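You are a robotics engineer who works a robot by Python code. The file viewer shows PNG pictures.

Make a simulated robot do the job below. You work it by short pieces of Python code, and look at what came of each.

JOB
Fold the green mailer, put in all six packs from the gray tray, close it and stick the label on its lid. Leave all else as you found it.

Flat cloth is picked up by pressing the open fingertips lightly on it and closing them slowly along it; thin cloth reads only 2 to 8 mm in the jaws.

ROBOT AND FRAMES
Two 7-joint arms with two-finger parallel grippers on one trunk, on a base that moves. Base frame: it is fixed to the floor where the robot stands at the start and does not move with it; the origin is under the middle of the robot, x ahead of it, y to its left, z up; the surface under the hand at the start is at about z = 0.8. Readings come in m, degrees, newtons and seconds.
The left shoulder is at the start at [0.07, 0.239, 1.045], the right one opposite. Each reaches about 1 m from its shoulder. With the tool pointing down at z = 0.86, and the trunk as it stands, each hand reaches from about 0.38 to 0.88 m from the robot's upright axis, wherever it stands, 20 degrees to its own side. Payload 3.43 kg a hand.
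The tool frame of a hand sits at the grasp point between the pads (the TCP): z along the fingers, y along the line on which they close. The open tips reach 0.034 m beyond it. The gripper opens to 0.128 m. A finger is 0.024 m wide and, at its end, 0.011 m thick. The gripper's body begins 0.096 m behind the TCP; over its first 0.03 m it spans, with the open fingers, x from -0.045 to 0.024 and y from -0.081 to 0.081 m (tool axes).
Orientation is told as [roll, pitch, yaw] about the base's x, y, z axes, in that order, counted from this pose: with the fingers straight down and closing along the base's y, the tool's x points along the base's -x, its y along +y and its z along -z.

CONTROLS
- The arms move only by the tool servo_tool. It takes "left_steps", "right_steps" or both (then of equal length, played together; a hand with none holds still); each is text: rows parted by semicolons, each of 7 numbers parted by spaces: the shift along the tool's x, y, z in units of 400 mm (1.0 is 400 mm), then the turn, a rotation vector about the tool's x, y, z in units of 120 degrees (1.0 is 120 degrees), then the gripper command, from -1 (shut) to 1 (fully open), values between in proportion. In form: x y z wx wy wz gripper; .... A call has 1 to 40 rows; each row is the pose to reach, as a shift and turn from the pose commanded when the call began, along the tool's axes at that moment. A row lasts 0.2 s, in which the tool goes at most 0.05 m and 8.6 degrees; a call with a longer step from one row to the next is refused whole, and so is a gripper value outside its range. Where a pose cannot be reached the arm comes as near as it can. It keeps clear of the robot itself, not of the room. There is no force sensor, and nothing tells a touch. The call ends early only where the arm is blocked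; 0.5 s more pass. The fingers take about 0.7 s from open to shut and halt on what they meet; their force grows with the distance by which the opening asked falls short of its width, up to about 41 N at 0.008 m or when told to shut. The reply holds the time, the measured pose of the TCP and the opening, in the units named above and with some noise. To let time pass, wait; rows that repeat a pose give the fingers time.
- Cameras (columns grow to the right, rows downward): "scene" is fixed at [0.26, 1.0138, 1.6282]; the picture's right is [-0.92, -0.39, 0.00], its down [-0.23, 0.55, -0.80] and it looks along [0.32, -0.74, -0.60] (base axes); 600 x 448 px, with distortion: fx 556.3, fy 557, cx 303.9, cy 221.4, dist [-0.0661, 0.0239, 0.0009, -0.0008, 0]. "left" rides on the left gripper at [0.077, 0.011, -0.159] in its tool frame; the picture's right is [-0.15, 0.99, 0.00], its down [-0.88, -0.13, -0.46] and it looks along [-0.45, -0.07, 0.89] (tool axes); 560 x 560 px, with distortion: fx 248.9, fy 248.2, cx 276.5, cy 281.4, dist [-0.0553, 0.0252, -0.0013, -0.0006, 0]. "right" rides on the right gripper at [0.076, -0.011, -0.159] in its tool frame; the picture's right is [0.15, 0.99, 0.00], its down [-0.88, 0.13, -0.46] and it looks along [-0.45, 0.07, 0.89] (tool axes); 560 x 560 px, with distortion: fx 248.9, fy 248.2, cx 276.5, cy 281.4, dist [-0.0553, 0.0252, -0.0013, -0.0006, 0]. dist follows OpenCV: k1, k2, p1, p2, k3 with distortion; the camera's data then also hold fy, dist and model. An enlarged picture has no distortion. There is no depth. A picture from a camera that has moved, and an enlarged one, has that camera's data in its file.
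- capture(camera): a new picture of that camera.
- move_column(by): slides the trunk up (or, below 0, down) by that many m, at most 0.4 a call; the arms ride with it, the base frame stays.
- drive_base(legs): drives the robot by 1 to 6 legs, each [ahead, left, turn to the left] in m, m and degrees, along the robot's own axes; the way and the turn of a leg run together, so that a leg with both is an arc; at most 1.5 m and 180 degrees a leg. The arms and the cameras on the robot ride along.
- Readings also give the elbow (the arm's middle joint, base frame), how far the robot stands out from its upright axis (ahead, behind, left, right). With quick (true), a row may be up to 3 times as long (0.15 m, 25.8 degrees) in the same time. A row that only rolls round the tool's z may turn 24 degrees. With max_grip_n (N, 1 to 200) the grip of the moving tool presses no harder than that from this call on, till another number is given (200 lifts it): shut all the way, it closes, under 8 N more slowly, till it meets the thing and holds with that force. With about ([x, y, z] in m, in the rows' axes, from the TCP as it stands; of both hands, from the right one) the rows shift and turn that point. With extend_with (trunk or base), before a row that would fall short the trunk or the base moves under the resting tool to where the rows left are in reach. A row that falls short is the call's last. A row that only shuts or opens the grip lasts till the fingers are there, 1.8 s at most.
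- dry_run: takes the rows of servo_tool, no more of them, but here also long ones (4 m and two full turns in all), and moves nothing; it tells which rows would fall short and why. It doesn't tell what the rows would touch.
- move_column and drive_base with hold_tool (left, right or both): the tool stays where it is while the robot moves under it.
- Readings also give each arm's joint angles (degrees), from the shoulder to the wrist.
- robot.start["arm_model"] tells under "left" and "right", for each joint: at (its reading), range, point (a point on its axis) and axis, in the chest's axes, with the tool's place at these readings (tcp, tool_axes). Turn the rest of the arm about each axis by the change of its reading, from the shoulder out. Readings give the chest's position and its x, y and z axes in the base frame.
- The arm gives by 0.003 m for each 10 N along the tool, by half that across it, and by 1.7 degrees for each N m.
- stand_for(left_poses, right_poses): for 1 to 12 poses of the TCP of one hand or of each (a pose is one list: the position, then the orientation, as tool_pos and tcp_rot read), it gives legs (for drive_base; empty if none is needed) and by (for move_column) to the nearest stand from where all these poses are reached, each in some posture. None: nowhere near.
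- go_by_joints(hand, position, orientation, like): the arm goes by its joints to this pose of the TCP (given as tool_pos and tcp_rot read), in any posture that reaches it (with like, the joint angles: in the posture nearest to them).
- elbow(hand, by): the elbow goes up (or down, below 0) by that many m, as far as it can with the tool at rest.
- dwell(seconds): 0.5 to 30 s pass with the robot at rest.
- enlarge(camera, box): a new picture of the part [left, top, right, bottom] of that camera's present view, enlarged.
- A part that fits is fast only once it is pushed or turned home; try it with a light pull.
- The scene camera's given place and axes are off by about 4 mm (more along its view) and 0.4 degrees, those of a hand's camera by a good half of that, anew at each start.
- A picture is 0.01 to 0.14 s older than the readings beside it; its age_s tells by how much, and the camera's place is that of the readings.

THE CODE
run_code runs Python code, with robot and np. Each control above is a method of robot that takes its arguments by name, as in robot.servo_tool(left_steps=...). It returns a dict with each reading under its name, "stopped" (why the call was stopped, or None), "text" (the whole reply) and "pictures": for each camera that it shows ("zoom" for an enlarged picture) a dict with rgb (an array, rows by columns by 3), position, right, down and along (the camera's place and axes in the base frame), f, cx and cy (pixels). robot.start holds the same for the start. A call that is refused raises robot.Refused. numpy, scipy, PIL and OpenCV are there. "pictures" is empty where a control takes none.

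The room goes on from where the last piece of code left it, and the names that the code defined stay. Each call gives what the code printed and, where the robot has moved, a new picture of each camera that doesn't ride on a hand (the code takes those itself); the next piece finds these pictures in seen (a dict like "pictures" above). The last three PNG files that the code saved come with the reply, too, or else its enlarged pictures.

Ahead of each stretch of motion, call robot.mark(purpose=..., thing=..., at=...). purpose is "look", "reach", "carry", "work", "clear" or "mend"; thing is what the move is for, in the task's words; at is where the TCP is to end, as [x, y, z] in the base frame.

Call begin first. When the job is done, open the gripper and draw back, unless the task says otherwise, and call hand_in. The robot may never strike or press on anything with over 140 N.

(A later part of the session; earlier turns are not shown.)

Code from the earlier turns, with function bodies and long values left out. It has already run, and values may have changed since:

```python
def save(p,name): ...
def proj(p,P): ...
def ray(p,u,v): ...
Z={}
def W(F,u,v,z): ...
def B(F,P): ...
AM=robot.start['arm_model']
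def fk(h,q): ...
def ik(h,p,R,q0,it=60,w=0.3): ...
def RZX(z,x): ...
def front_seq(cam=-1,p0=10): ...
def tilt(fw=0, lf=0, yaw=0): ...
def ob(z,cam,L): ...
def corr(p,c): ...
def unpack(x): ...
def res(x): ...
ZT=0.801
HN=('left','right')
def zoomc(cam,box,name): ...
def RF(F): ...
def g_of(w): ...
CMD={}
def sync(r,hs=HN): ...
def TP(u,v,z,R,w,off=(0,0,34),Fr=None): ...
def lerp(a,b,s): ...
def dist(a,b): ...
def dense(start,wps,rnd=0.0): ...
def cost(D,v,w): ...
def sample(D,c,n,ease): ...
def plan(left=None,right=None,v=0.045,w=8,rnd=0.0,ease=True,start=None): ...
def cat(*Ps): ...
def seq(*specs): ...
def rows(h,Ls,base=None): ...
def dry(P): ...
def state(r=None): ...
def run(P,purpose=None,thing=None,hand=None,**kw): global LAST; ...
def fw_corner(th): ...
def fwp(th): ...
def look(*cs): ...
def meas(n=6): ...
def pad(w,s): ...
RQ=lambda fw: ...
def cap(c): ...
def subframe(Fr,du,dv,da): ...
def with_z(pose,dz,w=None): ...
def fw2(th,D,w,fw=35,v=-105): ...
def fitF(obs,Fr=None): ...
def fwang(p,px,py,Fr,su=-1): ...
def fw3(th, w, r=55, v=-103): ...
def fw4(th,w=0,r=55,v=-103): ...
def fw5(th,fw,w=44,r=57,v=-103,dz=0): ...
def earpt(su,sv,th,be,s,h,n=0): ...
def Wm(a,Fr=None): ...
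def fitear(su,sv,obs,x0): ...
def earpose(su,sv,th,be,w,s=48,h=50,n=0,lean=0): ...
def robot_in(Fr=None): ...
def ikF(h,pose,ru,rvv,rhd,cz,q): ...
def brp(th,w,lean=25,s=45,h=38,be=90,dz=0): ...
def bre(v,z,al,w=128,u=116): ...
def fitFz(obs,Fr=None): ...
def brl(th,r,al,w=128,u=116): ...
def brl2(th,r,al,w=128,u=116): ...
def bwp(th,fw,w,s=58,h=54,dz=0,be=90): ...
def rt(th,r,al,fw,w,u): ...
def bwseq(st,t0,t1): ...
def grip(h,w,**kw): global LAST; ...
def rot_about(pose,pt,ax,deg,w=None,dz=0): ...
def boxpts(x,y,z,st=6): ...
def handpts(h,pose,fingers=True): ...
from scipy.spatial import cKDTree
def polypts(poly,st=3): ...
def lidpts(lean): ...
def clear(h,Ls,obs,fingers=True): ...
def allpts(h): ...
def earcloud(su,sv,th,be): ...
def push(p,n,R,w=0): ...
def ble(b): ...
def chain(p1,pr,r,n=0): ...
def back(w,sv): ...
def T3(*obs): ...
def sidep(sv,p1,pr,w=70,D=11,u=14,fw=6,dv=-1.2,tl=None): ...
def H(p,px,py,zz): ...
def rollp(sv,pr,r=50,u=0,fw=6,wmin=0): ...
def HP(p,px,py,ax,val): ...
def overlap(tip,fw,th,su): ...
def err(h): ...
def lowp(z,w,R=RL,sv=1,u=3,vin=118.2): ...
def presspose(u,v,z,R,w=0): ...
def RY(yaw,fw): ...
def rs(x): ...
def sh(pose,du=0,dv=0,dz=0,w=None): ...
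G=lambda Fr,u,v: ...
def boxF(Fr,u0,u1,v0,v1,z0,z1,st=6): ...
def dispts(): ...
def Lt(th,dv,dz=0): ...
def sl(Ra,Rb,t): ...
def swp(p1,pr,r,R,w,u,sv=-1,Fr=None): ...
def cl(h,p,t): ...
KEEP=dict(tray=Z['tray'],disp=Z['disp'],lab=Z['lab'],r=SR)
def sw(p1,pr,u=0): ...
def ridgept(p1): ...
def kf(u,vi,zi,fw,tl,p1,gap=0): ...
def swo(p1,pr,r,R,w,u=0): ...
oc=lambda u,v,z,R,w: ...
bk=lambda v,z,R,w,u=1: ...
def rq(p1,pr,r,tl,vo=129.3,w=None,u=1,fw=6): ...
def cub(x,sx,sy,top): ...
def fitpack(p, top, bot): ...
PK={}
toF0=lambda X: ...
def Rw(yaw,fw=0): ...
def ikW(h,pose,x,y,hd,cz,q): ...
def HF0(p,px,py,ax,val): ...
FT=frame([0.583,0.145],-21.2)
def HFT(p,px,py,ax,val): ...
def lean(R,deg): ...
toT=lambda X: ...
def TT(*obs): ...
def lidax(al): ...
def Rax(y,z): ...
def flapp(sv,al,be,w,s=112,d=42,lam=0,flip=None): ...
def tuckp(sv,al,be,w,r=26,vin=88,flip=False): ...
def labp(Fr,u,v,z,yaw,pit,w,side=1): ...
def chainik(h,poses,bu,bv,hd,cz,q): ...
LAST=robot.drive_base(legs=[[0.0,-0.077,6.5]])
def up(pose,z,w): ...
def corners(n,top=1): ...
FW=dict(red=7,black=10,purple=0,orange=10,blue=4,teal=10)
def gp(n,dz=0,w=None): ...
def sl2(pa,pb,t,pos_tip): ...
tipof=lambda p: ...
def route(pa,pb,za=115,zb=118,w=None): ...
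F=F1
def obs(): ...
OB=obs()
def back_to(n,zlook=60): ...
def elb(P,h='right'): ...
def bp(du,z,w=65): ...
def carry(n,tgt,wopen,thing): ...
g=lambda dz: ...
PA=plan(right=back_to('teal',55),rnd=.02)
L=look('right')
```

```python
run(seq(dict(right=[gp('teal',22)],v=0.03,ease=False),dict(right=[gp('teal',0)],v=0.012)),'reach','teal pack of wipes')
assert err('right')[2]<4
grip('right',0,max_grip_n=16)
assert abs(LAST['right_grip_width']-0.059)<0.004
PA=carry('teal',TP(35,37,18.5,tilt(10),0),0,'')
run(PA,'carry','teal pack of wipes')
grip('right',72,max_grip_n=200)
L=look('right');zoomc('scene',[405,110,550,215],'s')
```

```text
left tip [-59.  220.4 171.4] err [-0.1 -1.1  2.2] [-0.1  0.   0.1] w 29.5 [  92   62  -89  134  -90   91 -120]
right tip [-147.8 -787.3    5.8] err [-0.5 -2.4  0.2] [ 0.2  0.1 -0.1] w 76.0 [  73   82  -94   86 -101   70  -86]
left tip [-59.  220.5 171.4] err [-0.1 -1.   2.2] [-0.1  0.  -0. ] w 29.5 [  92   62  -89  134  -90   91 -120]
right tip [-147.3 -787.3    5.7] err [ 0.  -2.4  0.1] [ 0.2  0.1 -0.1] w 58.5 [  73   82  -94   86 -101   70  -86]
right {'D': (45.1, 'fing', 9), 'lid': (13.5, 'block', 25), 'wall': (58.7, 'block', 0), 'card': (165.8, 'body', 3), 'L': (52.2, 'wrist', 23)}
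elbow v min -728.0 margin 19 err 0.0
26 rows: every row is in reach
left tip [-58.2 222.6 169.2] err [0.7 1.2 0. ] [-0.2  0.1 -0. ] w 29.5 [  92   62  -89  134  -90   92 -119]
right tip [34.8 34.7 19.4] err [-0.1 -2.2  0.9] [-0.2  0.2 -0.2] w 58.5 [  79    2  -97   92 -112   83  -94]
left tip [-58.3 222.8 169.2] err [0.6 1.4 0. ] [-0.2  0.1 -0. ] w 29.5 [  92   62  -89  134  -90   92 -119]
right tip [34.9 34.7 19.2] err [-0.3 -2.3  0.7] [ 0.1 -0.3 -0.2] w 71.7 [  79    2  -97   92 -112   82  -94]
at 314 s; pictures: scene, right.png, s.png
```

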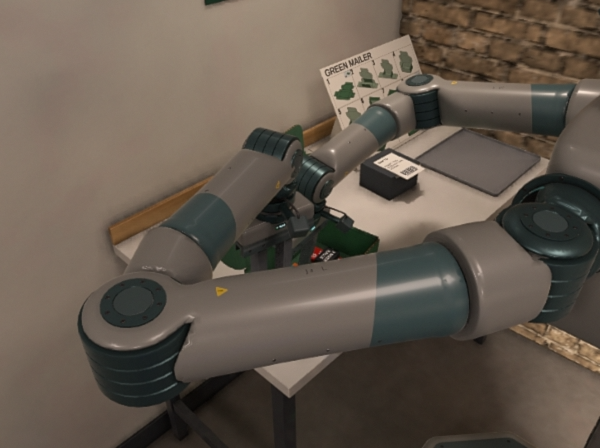

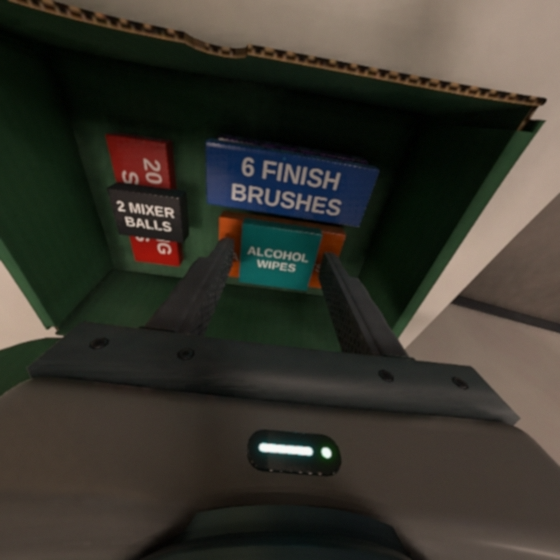

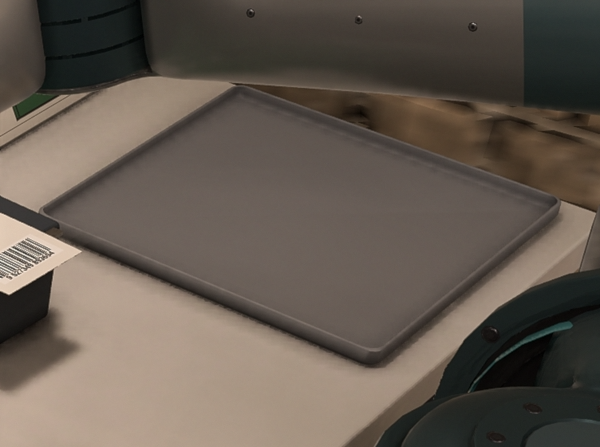

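```python
qL=np.array(LAST['left_joint angles']);qR=np.array(LAST['right_joint angles'])
def standF(u,v,hd): c=W(F,u/1e3,v/1e3,0);t=B(FT,c)*1e3;return t[0],t[1],F['ang']+hd+21.2
print(robot_in())
import time;t0=time.time()
for u,v,hd,cz in [(u,v,hd,cz) for u in (-580,-630,-680) for v,hd in ((0,0),(0,-10),(60,-10)) for cz in (1.1,1.2)]:
    bu,bv,h_=standF(u,v,hd);o=[]
    for h,sv,q in (('left',1,qL),('right',-1,qR)):
        pre=[TP(40,sv*150,200,tilt(0,0,y),0) for y in (-30,-60)]
        t0_,q=chainik(h,pre+[flapp(sv,94,b,0,lam=8) for b in (0,45,92)],bu,bv,h_,cz,q)
        t,q=chainik(h,[flapp(sv,a,92,0,lam=8) for a in (75,55,42)],bu,bv,h_,cz,q);o.append(t0_.split('[')[0]+t)
    print(u,v,hd,cz,' | '.join(o))
```

```text
(array([-543.,  -23.]), np.float64(-6.4), 1.222)
-580 0 0 1.1 e0.24 m0 e0.00 m4 [ 109   32 -105  140 -122   87  -67] | e0.00 m17 e0.00 m4 [ 106   32 -103  139 -122   89  112]
-580 0 0 1.2 e0.23 m0 e0.00 m5 [  94   31 -109  138 -138   90  -65] | e0.00 m22 e0.00 m5 [  90   32 -105  138 -139   93  112]
-580 0 -10 1.1 e0.20 m0 e0.03 m0 [ 110   43 -107  144 -121   92  -63] | e0.00 m16 e0.00 m12 [ 105   22 -101  132 -122   84  107]
-580 0 -10 1.2 e0.20 m0 e0.02 m0 [  93   43 -110  144 -140   96  -62] | e0.00 m21 e0.00 m13 [  91   21 -105  131 -138   88  107]
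-580 60 -10 1.1 e0.18 m0 e0.00 m1 [ 113   31 -110  142 -119   90  -56] | e0.00 m16 e0.00 m9 [ 102   32  -99  135 -124   84   99]
-580 60 -10 1.2 e0.18 m0 e0.00 m2 [  98   30 -115  141 -135   94  -52] | e0.00 m21 e0.00 m10 [  87   32 -100  134 -140   87   99]
-630 0 0 1.1 e0.29 m0 e0.00 m12 [ 106   33 -104  131 -123   84  -76] | e0.00 m14 e0.00 m12 [ 104   33 -101  131 -123   86  103]
-630 0 0 1.2 e0.28 m0 e0.00 m13 [  92   33 -106  130 -138   85  -74] | e0.00 m20 e0.00 m13 [  89   33 -103  130 -138   88  104]
-630 0 -10 1.1 e0.25 m0 e0.00 m5 [ 106   45 -104  139 -123   89  -73] | e0.00 m10 e0.00 m20 [ 104   22 -101  123 -123   81   99]
-630 0 -10 1.2 e0.24 m0 e0.00 m6 [  90   45 -105  138 -140   91  -71] | e0.00 m17 e0.00 m21 [  90   21 -103  123 -137   82  100]
-630 60 -10 1.1 e0.24 m0 e0.00 m9 [ 109   35 -107  135 -121   88  -65] | e0.00 m11 e0.00 m17 [ 101   31  -98  126 -124   80   92]
-630 60 -10 1.2 e0.22 m0 e0.00 m10 [  96   34 -111  134 -136   90  -63] | e0.00 m18 e0.00 m18 [  87   31  -99  125 -138   81   93]
-680 0 0 1.1 e0.37 m0 e0.00 m21 [ 104   33 -102  123 -123   80  -83] | e0.00 m9 e0.00 m21 [ 102   33 -100  123 -123   82   96]
-680 0 0 1.2 e0.34 m0 e0.00 m22 [  91   33 -104  122 -137   80  -81] | e0.00 m16 e0.00 m22 [  89   33 -101  122 -137   82   97]
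-680 0 -10 1.1 e0.31 m0 e0.00 m13 [ 104   46 -102  131 -124   86  -81] | e0.03 m4 e0.00 m29 [ 102   21 -100  114 -122   77   92]
-680 0 -10 1.2 e0.29 m0 e0.00 m14 [  89   46 -102  130 -139   85  -79] | e0.02 m0 e0.65 m0 [ 137  -23 -147  117 -164   23 -172]
-680 60 -10 1.1 e0.30 m0 e0.00 m17 [ 106   36 -105  127 -122   85  -74] | e0.02 m3 e0.00 m27 [ 100   29  -97  117 -123   77   86]
-680 60 -10 1.2 e0.28 m0 e0.00 m18 [  93   36 -107  126 -136   86  -71] | e0.01 m3 e0.00 m27 [  87   29  -98  116 -137   76   87]
at 314 s; pictures: none, as the robot has not moved
```

```python
rng=np.random.default_rng(0)
def multi(h,pose,bu,bv,hd,cz,n=14):
    c=W(FT,bu/1e3,bv/1e3,0);rg=np.array(AM[h]['range']);o=[]
    for i in range(n):
        q=rg.mean(1)+(rng.random(7)-.5)*(rg[:,1]-rg[:,0])*0.7
        r=ikW(h,pose,c[0],c[1],-21.2+hd,cz,q)
        if r[1]<2e-3: o.append((round(r[2]),np.round(r[0]).astype(int).tolist(),np.round((B(FT,r[3][3])-[0,0,ZT])*1e3).astype(int).tolist()))
    return sorted(o,reverse=True)[:2]
for u,v,hd,cz in ((-625,0,-3,1.2),(-625,-60,0,1.2),(-640,-30,0,1.15)):
    bu,bv,h_=standF(u,v,hd);print(u,v,hd,cz,np.round([bu,bv,h_]))
    for h,sv,q in (('left',1,qL),('right',-1,qR)):
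        pre=[TP(40,sv*150,200,tilt(0,0,sv*y),0) for y in (0,30,60)]
        t0_,q=chainik(h,pre+[flapp(sv,94,b,0,lam=4,flip=True) for b in (0,45,92)],bu,bv,h_,cz,q)
        t,q=chainik(h,[flapp(sv,a,92,0,lam=4,flip=True) for a in (75,55,42)],bu,bv,h_,cz,q);print('   ',h,t0_,t)
    for sd in (1,-1):
        print('    pinch',sd,multi('right',labp(FT,60,-382,74,-3,8,0,sd),bu,bv,h_,cz));print('    place',sd,multi('right',labp(F,-35,0,93,0,8,0,sd),bu,bv,h_,cz))
```

```text
-625 0 -3 1.2 [-616.  -64.    7.]
    left e0.00 m23 [ 103   24 -104   75  -70   90   54] e0.00 m8 [  87   36 -104  135 -145   92  108]
    right e0.00 m23 [ 102   15 -103   68  -69   90   50] e0.00 m13 [  89   29 -104  131 -144   89  106]
    pinch 1 [(21, [23, 62, -60, 123, 143, 65, 9], [-375, -648, 200]), (21, [-4, 4, 16, 123, 11, -38, 85], [-513, -331, -29])]
    place 1 [(25, [9, 3, -53, 119, 128, 66, -41], [-433, -281, -21]), (18, [0, -5, -42, 119, -52, -54, 129], [-503, -230, -25])]
    pinch -1 [(21, [31, 64, -71, 123, -37, -68, 13], [-357, -651, 221]), (21, [31, 64, -71, 123, -37, -68, 13], [-357, -651, 220])]
    place -1 [(25, [15, 7, -59, 119, -51, -73, -35], [-391, -304, -11]), (25, [14, 7, -59, 119, -51, -72, -35], [-393, -303, -11])]
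-625 -60 0 1.2 [-606. -123.   10.]
    left e0.00 m23 [ 103   26 -104   74  -71   91   48] e0.00 m8 [  82   44  -97  136 -147   89   97]
    right e0.00 m23 [ 102   13 -103   67  -69   90   54] e0.00 m15 [  92   22 -108  129 -141   91  114]
    pinch 1 [(17, [11, 54, -46, 127, 142, 68, -3], [-369, -664, 136]), (17, [-7, 2, 10, 127, -3, -38, 96], [-515, -373, -29])]
    place 1 [(21, [9, -2, -55, 114, 122, 68, -39], [-415, -290, -18]), (15, [3, -8, -47, 114, -60, -59, 135], [-468, -261, -20])]
    pinch -1 [(17, [26, 59, -67, 127, -38, -76, 7], [-320, -678, 187]), (17, [23, 59, -63, 127, -38, -75, 6], [-329, -676, 178])]
    place -1 [(26, [19, 3, -64, 114, -54, -79, -31], [-349, -317, -3]), (25, [16, 2, -61, 114, -55, -76, -33], [-370, -310, -9])]
-640 -30 0 1.15 [-626.  -96.   10.]
    left e0.00 m20 [ 107   20 -105   67  -66   94   46] e0.00 m10 [  93   38 -100  133 -138   88  101]
    right e0.00 m20 [ 106   13 -104   63  -65   94   49] e0.00 m14 [  97   28 -105  130 -135   89  109]
    pinch 1 [(14, [30, 65, -64, 130, 150, 73, 6], [-339, -673, 176]), (14, [-1, 5, 15, 130, 3, -48, 92], [-487, -360, -78])]
    place 1 [(22, [13, -1, -51, 121, 130, 72, -47], [-407, -266, -62]), (22, [13, -1, -52, 121, 130, 73, -47], [-406, -266, -62])]
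    pinch -1 [(14, [35, 66, -70, 130, -30, -75, 8], [-329, -674, 190]), (14, [16, 60, -45, 130, -30, -68, -3], [-371, -663, 133])]
    place -1 [(23, [18, 2, -57, 121, -49, -78, -42], [-369, -286, -53]), (23, [17, 1, -55, 121, -49, -77, -43], [-380, -281, -56])]
at 314 s; pictures: none, as the robot has not moved
```

```python
PA=plan(right=[TP(33,36,100,tilt(10),72),TP(10,-60,170,tilt(6,0,-15),50),TP(20,-150,215,tilt(3,0,-35),36)],rnd=.025)
dry(PA);clear('right',PA['right'],dict(lid=lidpts(4)+[6,0,0],L=allpts('left')))
run(PA,'clear','teal pack of wipes')
L=look('right');KEEP['r3']=L['right']
ri=robot_in();d=np.array([-625,0])-ri[0];a=np.radians(ri[1]+1.7);leg=[round(float(d@[np.cos(a),np.sin(a)])/1e3,3),round(float(d@[-np.sin(a),np.cos(a)])/1e3,3),round(float(-3-ri[1]),1)];print(leg)
robot.mark(purpose='reach',thing='green mailer: dust flaps',at=[round(float(x),3) for x in flapp(-1,94,0,0,flip=True)[0]])
LAST=robot.drive_base(legs=[leg]);print(LAST['stopped'],robot_in());sync(LAST);state()
zoomc('scene',[205,105,395,275],'s')
```

```text
8 rows: every row is in reach
right {'lid': (23.6, 'block', 0), 'L': (52.7, 'wrist', 0)}
left tip [-58.2 222.7 169.2] err [0.7 1.3 0. ] [-0.2  0.1  0.1] w 29.5 [  93   62  -88  134  -89   92 -119]
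right tip [  20.1 -152.5  216.9] err [ 0.1 -2.5  1.9] [-0.  -0.   0.1] w 35.6 [ 92  25 -82 106 -88  98 -71]
[-0.084, 0.016, 3.5]
None (array([-622.,    7.]), np.float64(-2.9), 1.2161)
left tip [-155.4  274.1  169.9] err [0. 0. 0.] [0. 0. 0.] w 29.5 [  93   62  -88  134  -89   92 -119]
right tip [-55.3 -94.5 215.7] err [0. 0. 0.] [0. 0. 0.] w 35.6 [ 92  26 -82 106 -88  98 -71]
at 319 s; pictures: scene, right.png, s.png
```

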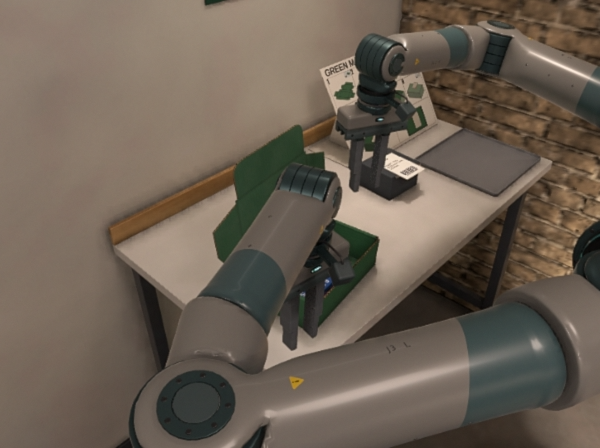

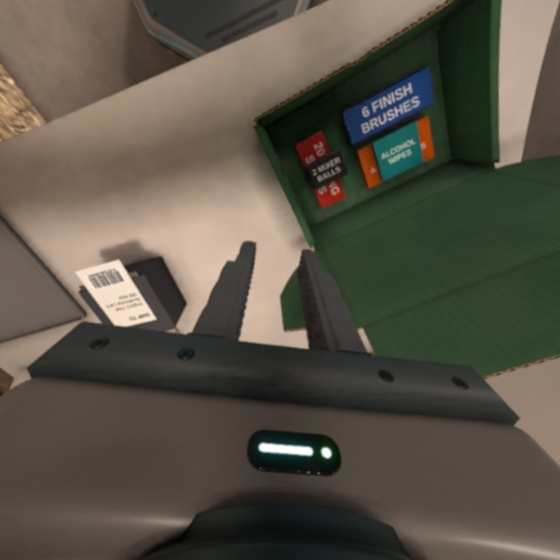

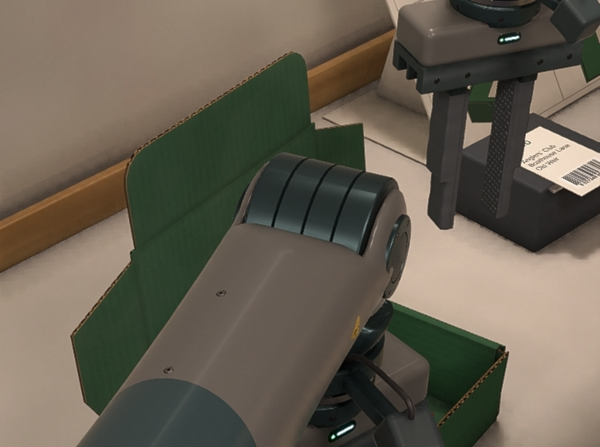

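```python
L=look('left','right');s=Z['s'];r3=KEEP['r3']
print('R flap corner',T3((s,363,124),(r3,283,329)),'R notch',T3((s,314,131),(r3,361,327)))
print('L flap corner',HP(s,71,335,1,183),'L notch',HP(s,131,262,1,115),'R corner',HP(s,363,124,1,-183),'notch',HP(s,314,131,1,-115))
F1=fitF([(r3,(-82.6,-127.4,79),254,127),(r3,(79.5,117.8,2),457,158),(r3,(82.6,127.4,79),499,163),(r3,(82.6,-127.4,79),305,248)])
zoomc('scene',[270,115,335,175],'s2')
```

```text
R flap corner (array([ 101.2, -184.6,  205.8]), np.float64(0.2)) R notch (array([ 104.7, -111.9,  234.8]), np.float64(3.3))
L flap corner [104.3 183.  207.3] L notch [105.3 115.  230.1] R corner [ 100.4 -183.   207. ] notch [ 104.6 -115.   230.5]
shift [ 4.3  0.8 -0.4] res [ 0.3 -1.2 -6.3  1.4 -0.2 -1.   5.5 -0.2]
at 319 s; pictures: left.png, right.png, s2.png
```

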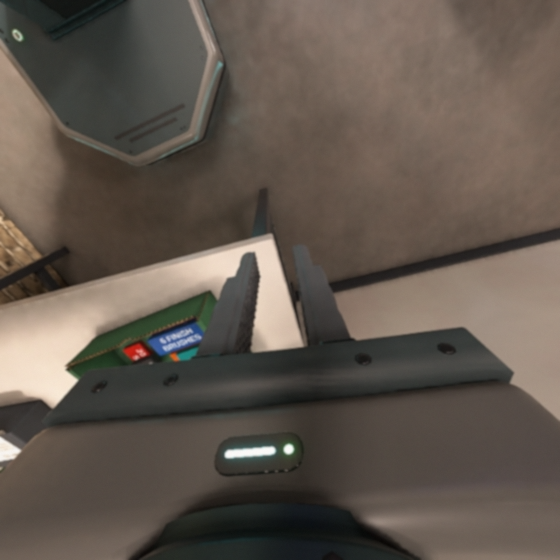

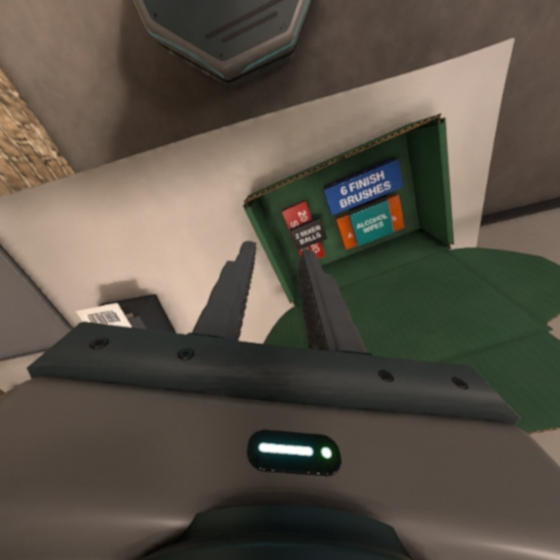

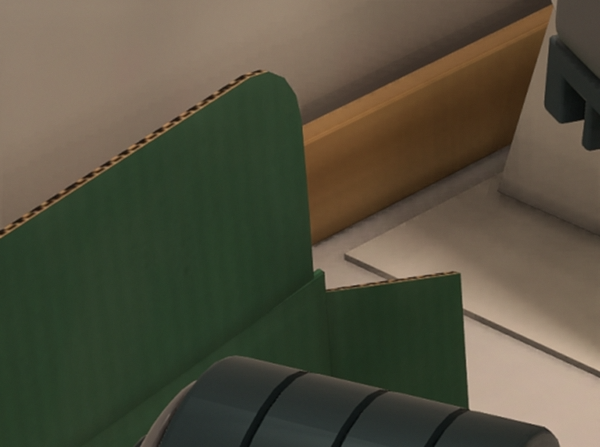

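```python
zoomc('right',[230,100,470,340],'a');a=Z['a'];r=L['right']
zoomc('right',[425,100,470,145],'b');zoomc('right',[430,225,475,270],'c')
s2=Z['s2']
def onlid(p,px,py,uh,al):
    es,ed=lidax(al);o=(B(F,p['position'])-[0,0,ZT])*1e3;d=RF(F).T@ray(p,px,py);H0=np.array([uh,0,79]);X=o+d*((H0-o)@ed)/(d@ed);return round(X[1],1),round((X-H0)@es,1)
print([onlid(s2,*q,90,95) for q in [(459,273),(327,291),(322,270),(313,272),(298,98),(283,77),(262,71)]])
```

```text
[(np.float64(-183.4), np.float64(128.7)), (np.float64(-115.9), np.float64(153.3)), (np.float64(-114.3), np.float64(160.8)), (np.float64(-109.9), np.float64(162.1)), (np.float64(-109.6), np.float64(216.6)), (np.float64(-103.5), np.float64(225.4)), (np.float64(-94.1), np.float64(231.0))]
at 319 s; pictures: a.png, b.png, c.png
```

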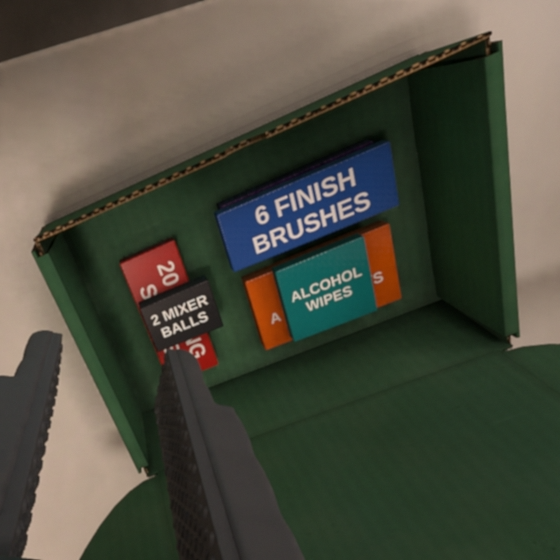

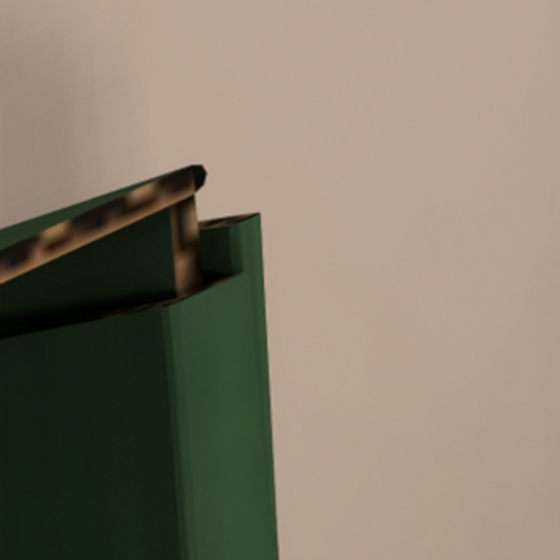

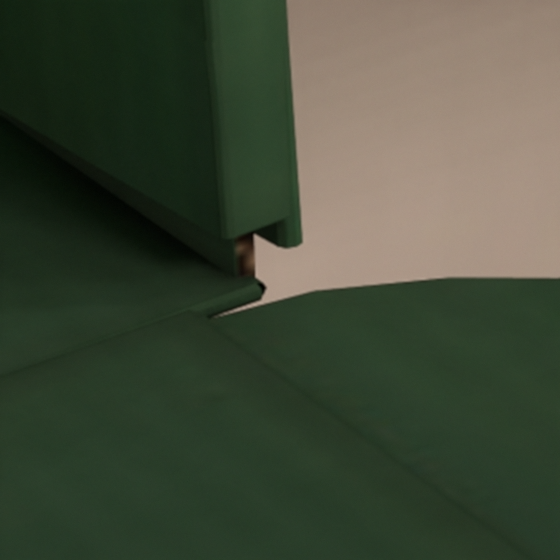

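```python
a,b,c=Z['a'],Z['b'],Z['c']
F1=fitFz([(b,(-82.6,127.4,79),260,213),(b,(-78.6,117.8,79),163,307),(c,(82.6,127.4,79),300,245),(c,(78.6,117.8,79),222,236),(a,(-82.6,-127.4,79),33,251),(a,(82.6,-127.4,79),137,470),(a,(79.5,117.8,2),437,300)])
F=F1
print('FW top',H(b,198,180,77),H(a,42,238,77),'lid crease',H(c,205,314,79),H(c,0,377,79),H(a,252,437,79))
s=Z['s'];print('corners',HP(s,71,335,1,183),HP(s2,459,273,1,-183),HP(s2,322,270,1,-114.5))
print([onlid(c,*q,87,95) for q in [(213,318),(315,291),(448,278),(559,278)]],[onlid(r,*q,87,95) for q in [(500,249),(530,254),(559,265)]])
```

```text
shift [ 2.8  0.4 -0.1  2.2] res [ 4.9 -0.5 -2.8  1.7  2.7 -6.6 -5.1  3.9 -2.9  2.1  1.   4.5  0.1 -0.4]
FW top [-87.  124.2] [ -86.7 -118.3] lid crease [ 89.6 117. ] [88.1 92.9] [ 87.  -45.6]
corners [100.9 183.  207.5] [  98.5 -183.   207.6] [ 101.5 -114.5  239.2]
[(np.float64(115.3), np.float64(4.5)), (np.float64(126.0), np.float64(6.2)), (np.float64(137.1), np.float64(12.1)), (np.float64(144.8), np.float64(18.6))] [(np.float64(162.6), np.float64(38.3)), (np.float64(177.1), np.float64(63.8)), (np.float64(181.1), np.float64(93.1))]
at 319 s; pictures: none, as the robot has not moved
```

```python
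UH,ZH,A0=87.,79.3,95.2
def fp(sv,al,be,w,s=110,d=46): return flapp(sv,al,be,w,s=s,d=d,lam=6,flip=True)
def lidcloud(al,bl=0,br=0,bt=0,st=4):
    es,ed=lidax(al);H0=np.array([UH,0,ZH]);Y=np.array([0,1.,0]);o={}
    Q=polypts([(-115,0),(115,0),(115,159),(-115,159)],st);o['lid']=H0+Q[:,:1]*Y+Q[:,1:]*es
    Q=polypts([(-110,0),(110,0),(110,56),(95,69),(-95,69),(-110,56)],st);b=np.radians(bt);o['tuck']=H0+159*es+Q[:,:1]*Y+Q[:,1:]*(np.cos(b)*es+np.sin(b)*ed)
    Q=polypts([(0,3),(11,4),(30,16),(48,36),(62,62),(68,128),(0,153)],st)
    for k,sv,be in (('fl',1,bl),('fr',-1,br)):
        b=np.radians(be);o[k]=H0+sv*115*Y+Q[:,1:]*es+Q[:,:1]*(np.cos(b)*sv*Y+np.sin(b)*ed)
    return o
PA=plan(left=[TP(-40,215,235,tilt(0,0,45),34),fp(1,A0,0,34,s=170),fp(1,A0,0,34,s=150)],right=[TP(10,-165,245,tilt(0,0,-70),34),fp(-1,A0,0,34,s=170),fp(-1,A0,0,34,s=150)],rnd=.015)
LC=lidcloud(A0)
for h in HN: clear(h,PA[h],LC)
st={h:PA[h][-1] for h in HN}
PB=plan(left=[fp(1,A0,0,34)]+[fp(1,A0,b,0) for b in range(0,96,19)]+[fp(1,a,95,0) for a in (80,65,50,35)],right=[fp(-1,A0,0,34)]+[fp(-1,A0,b,0) for b in range(0,96,19)]+[fp(-1,a,95,0) for a in (80,65,50,35)],start=st)
dry(cat(PA,PB))
print(min(cKDTree(np.vstack(list(handpts('left',l).values()))).query(np.vstack(list(handpts('right',r_).values())))[0].min() for l,r_ in zip(PB['left'],PB['right'])))
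```

```text
left {'lid': (37.0, 'fing', 14), 'tuck': (36.2, 'fing', 14), 'fl': (18.7, 'fing', 14), 'fr': (225.9, 'cam', 14)}
right {'lid': (33.2, 'fing', 11), 'tuck': (33.2, 'fing', 11), 'fl': (222.9, 'body', 0), 'fr': (18.7, 'fing', 14)}
38 rows: left hand would fall short: row 27, 28, 29, 30, 31, 32, 33, 34, 35, 36, 37, 38 (row 27: joint 7 at its end (1 is at the shoulder); short by 0.002 m and 140.0 degrees; another posture of the arm reaches the last pose; with extend_with the robot looks for a place from which the rows are in reach)
40.00504042627722
at 319 s; pictures: scene
```

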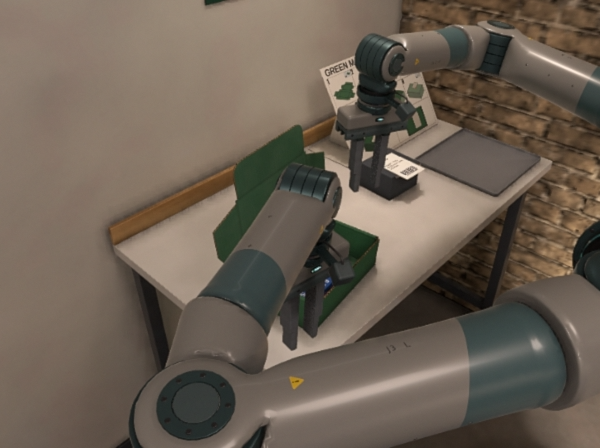

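```python
dry(PA)
run(PA,'reach','green mailer: dust flaps',hand='right')
L=look('left','right')
st={h:CMD[h] for h in HN};dry(PB)
```

```text
15 rows: every row is in reach
left tip [ 99.5 160.4 229.7] err [-1.1 -0.6  1. ] [ 0.  -0.  -0.1] w 33.6 [ 99  23 -93  68 -83 102 -43]
right tip [ 101.7 -162.8  227.8] err [ 1.1 -1.8 -0.9] [-0.   0.1  0.1] w 34.6 [ 98  14 -90  58 -86 103 -49]
23 rows: every row is in reach
at 323 s; pictures: scene, left.png, right.png
```

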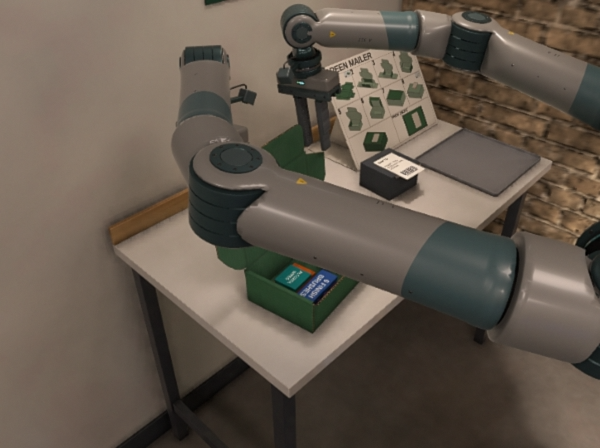

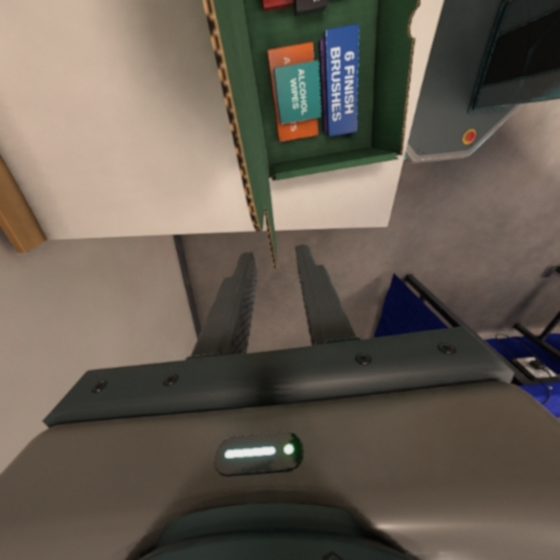

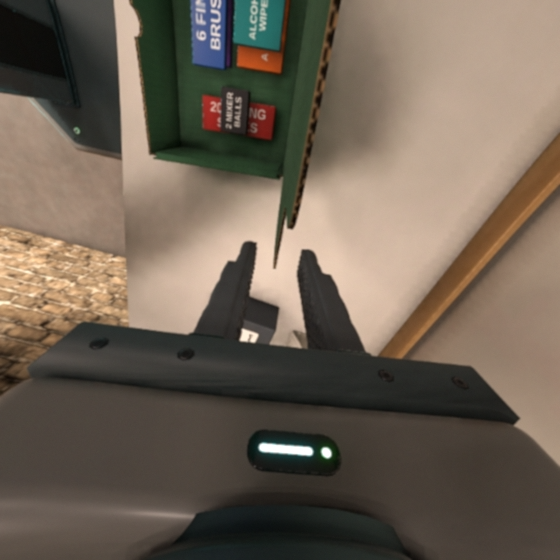

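```python
cl_,cr_=HP(L['left'],274,267,2,207.5),HP(L['right'],275,267,2,207.5);print(cl_,cr_,'model',np.array([UH,0,ZH])+128.5*lidax(A0)[0])
print('hinge tops',HP(L['left'],267,210,2,232),HP(L['right'],284,212,2,232))
assert abs(cl_[0]-98.6)<5 and abs(cr_[0]-98.6)<5
run(plan(left=[fp(1,A0,0,26)],right=[fp(-1,A0,0,26)],v=0.02),'reach','green mailer: dust flaps',hand='right')
def grip2(w,**kw):
    global LAST
    row='0 0 0 0 0 0 %.4f'%g_of(w/1e3);LAST=robot.servo_tool(left_steps=row,right_steps=row,**kw)
    for h in HN: CMD[h]=(CMD[h][0],CMD[h][1],w/1e3)
    state()
grip2(0,max_grip_n=28)
L=look('left','right')
```

```text
[101.6 180.2 207.5] [ 100.7 -181.1  207.5] model [ 98.6463   0.     207.2711]
hinge tops [ 99.7 117.4 232. ] [ 101.4 -120.5  232. ]
left tip [ 95.3 160.4 189. ] err [-1.7 -0.5  0.2] [-0.1  0.1 -0.1] w 25.6 [ 96  24 -94  70 -85  99 -42]
right tip [  97.9 -160.7  189.2] err [1.1 0.3 0.4] [-0.   0.2  0.2] w 26.8 [ 94  15 -91  61 -87 100 -47]
left tip [ 95.5 160.3 188.7] err [-1.4 -0.8 -0.1] [ 0.1  0.1 -0.1] w 2.0 [ 96  24 -94  70 -85  99 -42]
right tip [  98.1 -160.8  189.1] err [1.2 0.1 0.3] [0.2 0.1 0. ] w 2.0 [ 94  15 -91  61 -87 100 -47]
at 326 s; pictures: scene, left.png, right.png
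```

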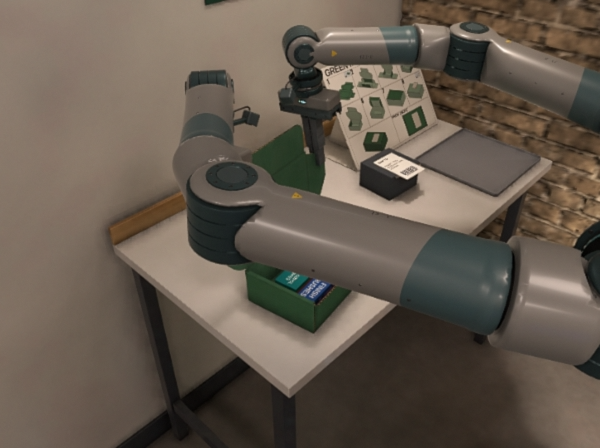

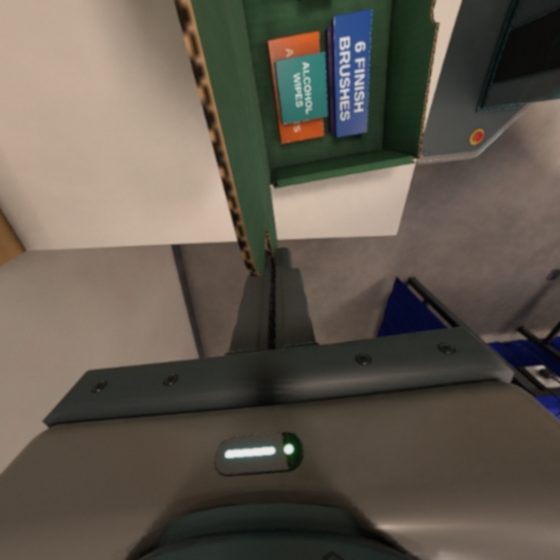

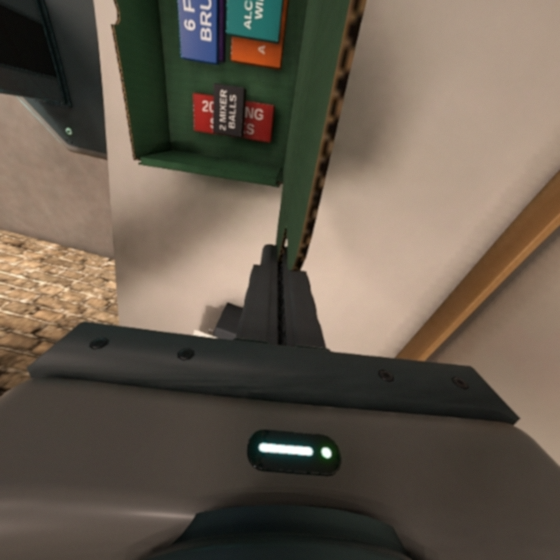

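```python
bs=list(np.linspace(0,95,20))[1:]
PB=plan(left=[fp(1,A0,b,0) for b in bs],right=[fp(-1,A0,b,0) for b in bs],v=0.02,w=6);dry(PB)
run(PB,'work','green mailer: dust flaps',hand='right')
L=look('left','right')
```

```text
17 rows: every row is in reach
left tip [ 48.8 109.9 194.9] err [-2.5 -1.2  1.8] [ 0.   0.1 -0.3] w 1.8 [ 97  24 -95  74 -75  96  58]
right tip [  52.5 -112.3  193. ] err [ 1.1 -1.3  0. ] [ 0.2 -0.1  0.3] w 2.0 [ 94  15 -90  66 -78  99  54]
at 329 s; pictures: scene, left.png, right.png
```

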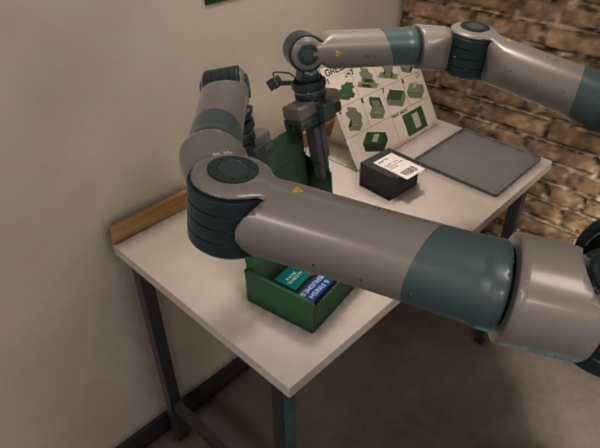

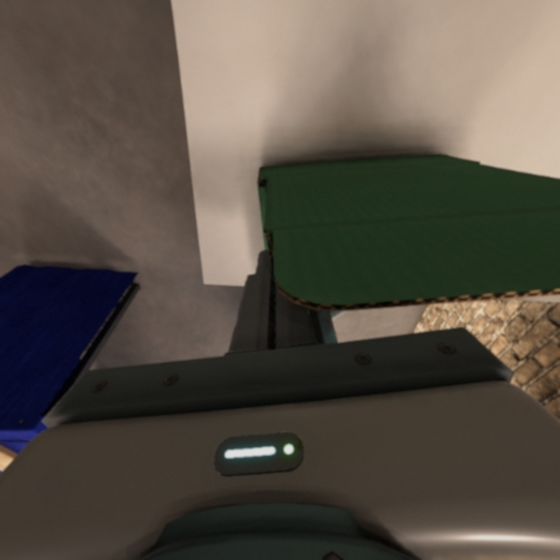

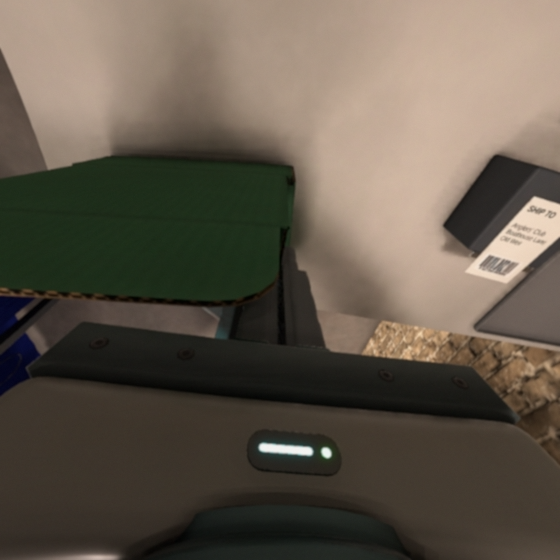

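```python
als=list(np.linspace(A0,34,16))[1:]
PB=plan(left=[fp(1,a,95,0) for a in als],right=[fp(-1,a,95,0) for a in als],v=0.015,w=4.5);dry(PB)
n=len(PB['left']);k=n*11//20
run({h:PB[h][:k] for h in HN},'work','green mailer: lid',hand='right')
zoomc('scene',[225,200,385,330],'s')
assert max(np.linalg.norm(err(h)) for h in HN)<7
run({h:PB[h][k:] for h in HN},'work','green mailer: lid',hand='right')
L=look('left','right')
```

```text
15 rows: every row is in reach
left tip [ -8.8 110.3 152.8] err [-1.5 -0.7  0.8] [ 0.1  0.1 -0.1] w 1.8 [  96   36 -102  121 -114   80   97]
right tip [  -7.5 -111.2  153.1] err [-0.2 -0.2  1.1] [-0.1  0.1 -0. ] w 2.0 [  93   29  -97  116 -114   82   92]
left tip [-31.  110.5 103.7] err [-1.1 -0.6  1. ] [0.2 0.3 0.1] w 1.8 [  84   33 -113  136 -159   95  118]
right tip [ -30.3 -110.4  103.9] err [-0.3  0.6  1.2] [-0.1  0.4  0.1] w 2.0 [  82   29 -108  132 -159   93  112]
at 334 s; pictures: scene, s.png, left.png, right.png
```

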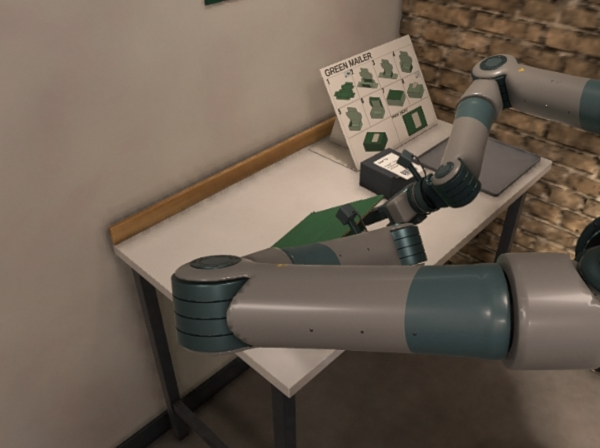

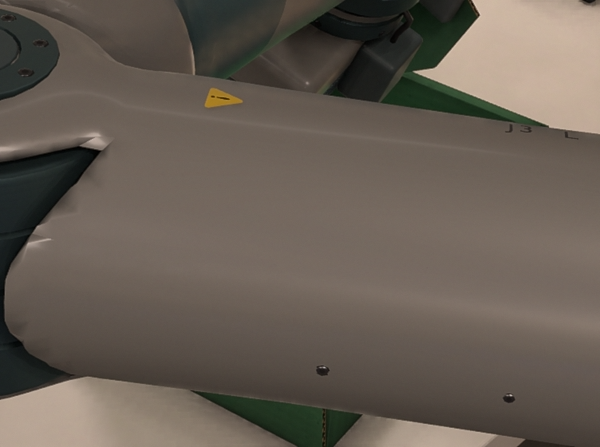

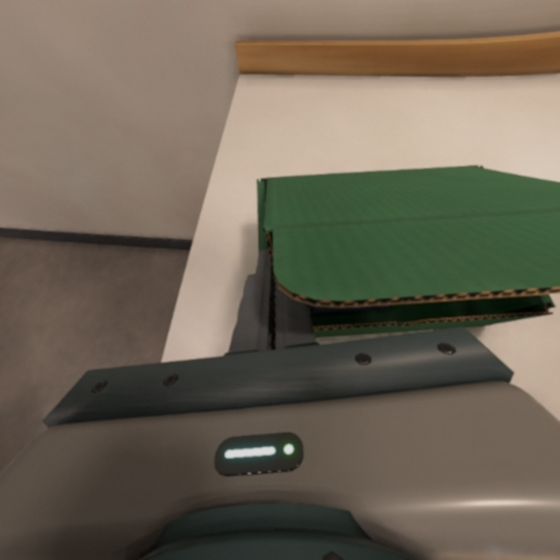

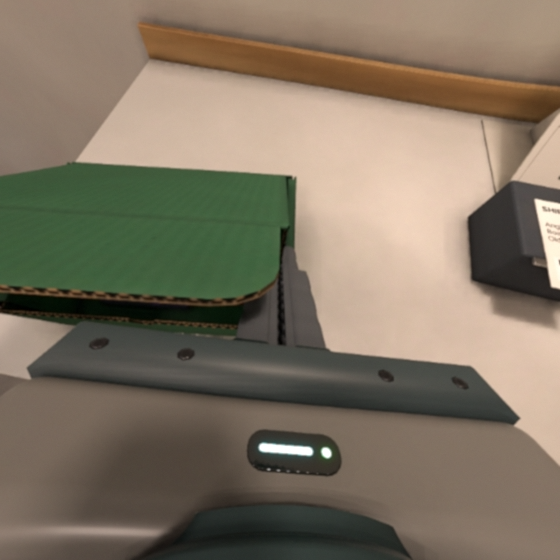

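```python
zoomc('left',[245,165,315,265],'a');zoomc('right',[255,165,325,265],'b');zoomc('left',[490,280,560,335],'c')
```

```text
at 334 s; pictures: a.png, b.png, c.png
```

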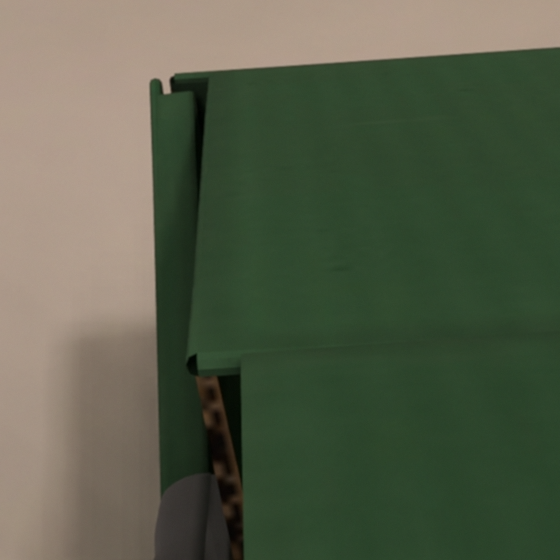

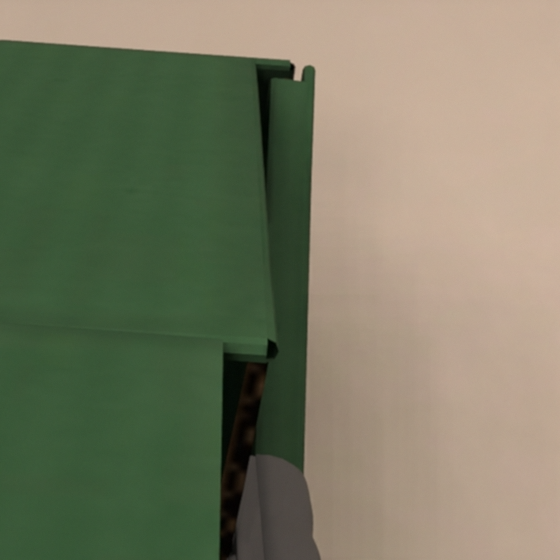

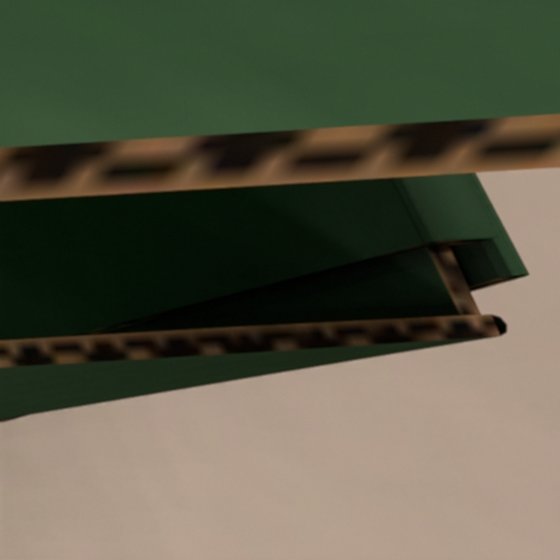

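```python
a,b,c=Z['a'],Z['b'],Z['c']
zoomc('left',[455,155,505,185],'d');zoomc('right',[50,150,100,180],'e')
print('outer rear L',H(a,156,81,79),'R',H(b,309,68,79),'BW corners',H(a,176,77,80),H(b,290,63,80))
print('FW R',H(c,497,325,77),'outer front R',H(c,528,274,79),'FW mid',H(L['left'],330,327,77),H(L['right'],200,322,77))
es,ed=lidax(34);print('model crease',np.array([UH,0,ZH])+159*es,'tip',np.array([UH,0,ZH])+229*es)
print('crease L',HP(a,243,355,1,110),'R',HP(b,223,340,1,-110))
zoomc('scene',[265,190,400,260],'s')
```

```text
outer rear L [ 85.3 126.2] R [  87.8 -127.4] BW corners [ 84.9 122. ] [  87.7 -123.4]
FW R [ -86.9 -124.5] outer front R [ -82.  -128.2] FW mid [-86.1  67.7] [-80.8 -49.2]
model crease [-44.817    0.     168.2117] tip [-102.8496    0.      207.3552]
crease L [-30.9 110.  148. ] R [ -58.3 -110.   189.6]
at 334 s; pictures: d.png, e.png, s.png
```

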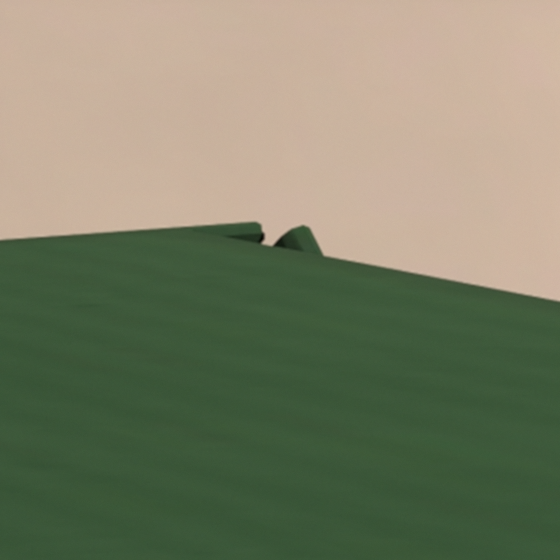

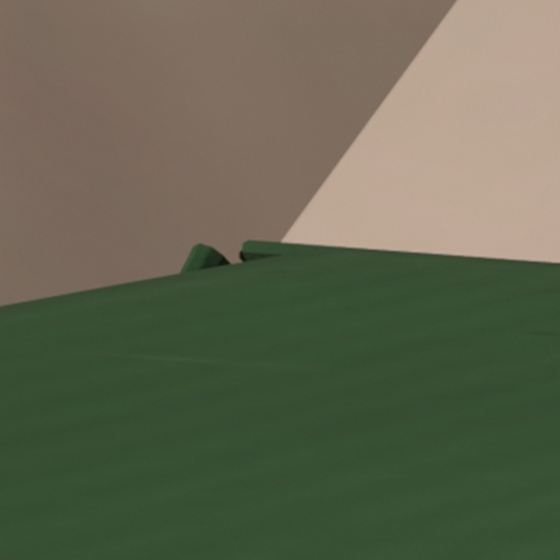

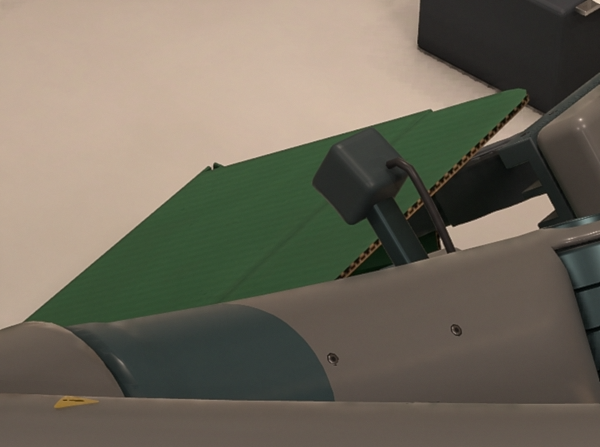

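```python
AL=34
def tk(al,be,w,r=48,vin=88,tau=15,dn=0,back_=0):
    es,ed=lidax(al);b=np.radians(be);et=np.cos(b)*es+np.sin(b)*ed;n=-np.sin(b)*es+np.cos(b)*ed;t=np.radians(tau);Y=np.array([0,1.,0])
    z=np.cos(t)*Y+np.sin(t)*et;x=-(np.cos(t)*et-np.sin(t)*Y)
    P=np.array([UH,-vin,ZH])+159*es+r*et+dn*n-back_*z
    return TP(*P,Rax(np.cross(z,x),z),w)
def fq(sv,s,d,dv,w,lam=6): return sh(flapp(sv,AL,95,w,s=s,d=d,lam=lam,flip=True),0,sv*dv,0)
OB=dict(D=dispts(),T=boxF(FT,-175,200,-520,280,-1,0,8))
def boxcloud(): return np.vstack([boxF(F,-82,82,118,127,0,80,4),boxF(F,-82,82,-127,-118,0,80,4),boxF(F,-86,-82,-123,123,0,78,4)])
p_out=fq(-1,152,44,48,30,12);p_pre=tk(AL,0,34,back_=42)
mid=lambda t,P:(Wm(P)-sl(p_out[1],p_pre[1],t)[:,2]*.034,sl(p_out[1],p_pre[1],t),0.032)
print(np.round((B(F,tipof(p_out))-[0,0,ZT])*1e3),np.round((B(F,tipof(p_pre))-[0,0,ZT])*1e3))
PA=seq(dict(right=[fq(-1,110,46,4,22)],v=0.02,ease=False),dict(right=[fq(-1,152,44,4,22,11),p_out,mid(0.5,(-72,-165,160)),p_pre],rnd=.01,v=0.03))
dry(PA);LC=lidcloud(AL,90,89);clear('right',PA['right'][3:],dict(LC,B=boxcloud(),L=allpts('left'),**OB))
x,y,hd=LAST['robot x, y, heading'];q=np.array(LAST['right_joint angles'])
for p in PA['right'][::3]+[PA['right'][-1]]:
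    r=ikW('right',p,x,y,hd,LAST['chest position'][2],q);q=r[0];print(np.round(q).astype(int),round(r[1],3),np.round((B(F,r[3][3])-[0,0,ZT])*1e3))
```

```text
[ -64. -159.  128.] [ -76. -129.  189.]
20 rows: every row is in reach
right {'lid': (30.1, 'fing', 4), 'tuck': (22.8, 'fing', 15), 'fl': (236.9, 'body', 0), 'fr': (18.8, 'fing', 0), 'B': (44.1, 'fing', 0), 'L': (112.8, 'body', 0), 'D': (14.2, 'wrist', 16), 'T': (80.9, 'body', 16)}
[  80   30 -107  132 -160   92  110] 0.0 [-198. -446.  346.]
[  77   41  -95  139 -148   89  101] 0.0 [-243. -511.  346.]
[  67   52  -74  132 -125   69   84] 0.0 [-316. -572.  318.]
[ 64  58 -69 120 -92  53  63] 0.0 [-352. -597.  323.]
[ 57  56 -64 106 -59  55  40] 0.0 [-355. -589.  294.]
[ 52  50 -62  92 -36  64  28] 0.0 [-340. -562.  254.]
[ 49  44 -63  81 -18  74  22] 0.0 [-323. -527.  218.]
[ 49  44 -64  80 -16  75  21] 0.0 [-320. -524.  218.]
at 334 s; pictures: scene
```

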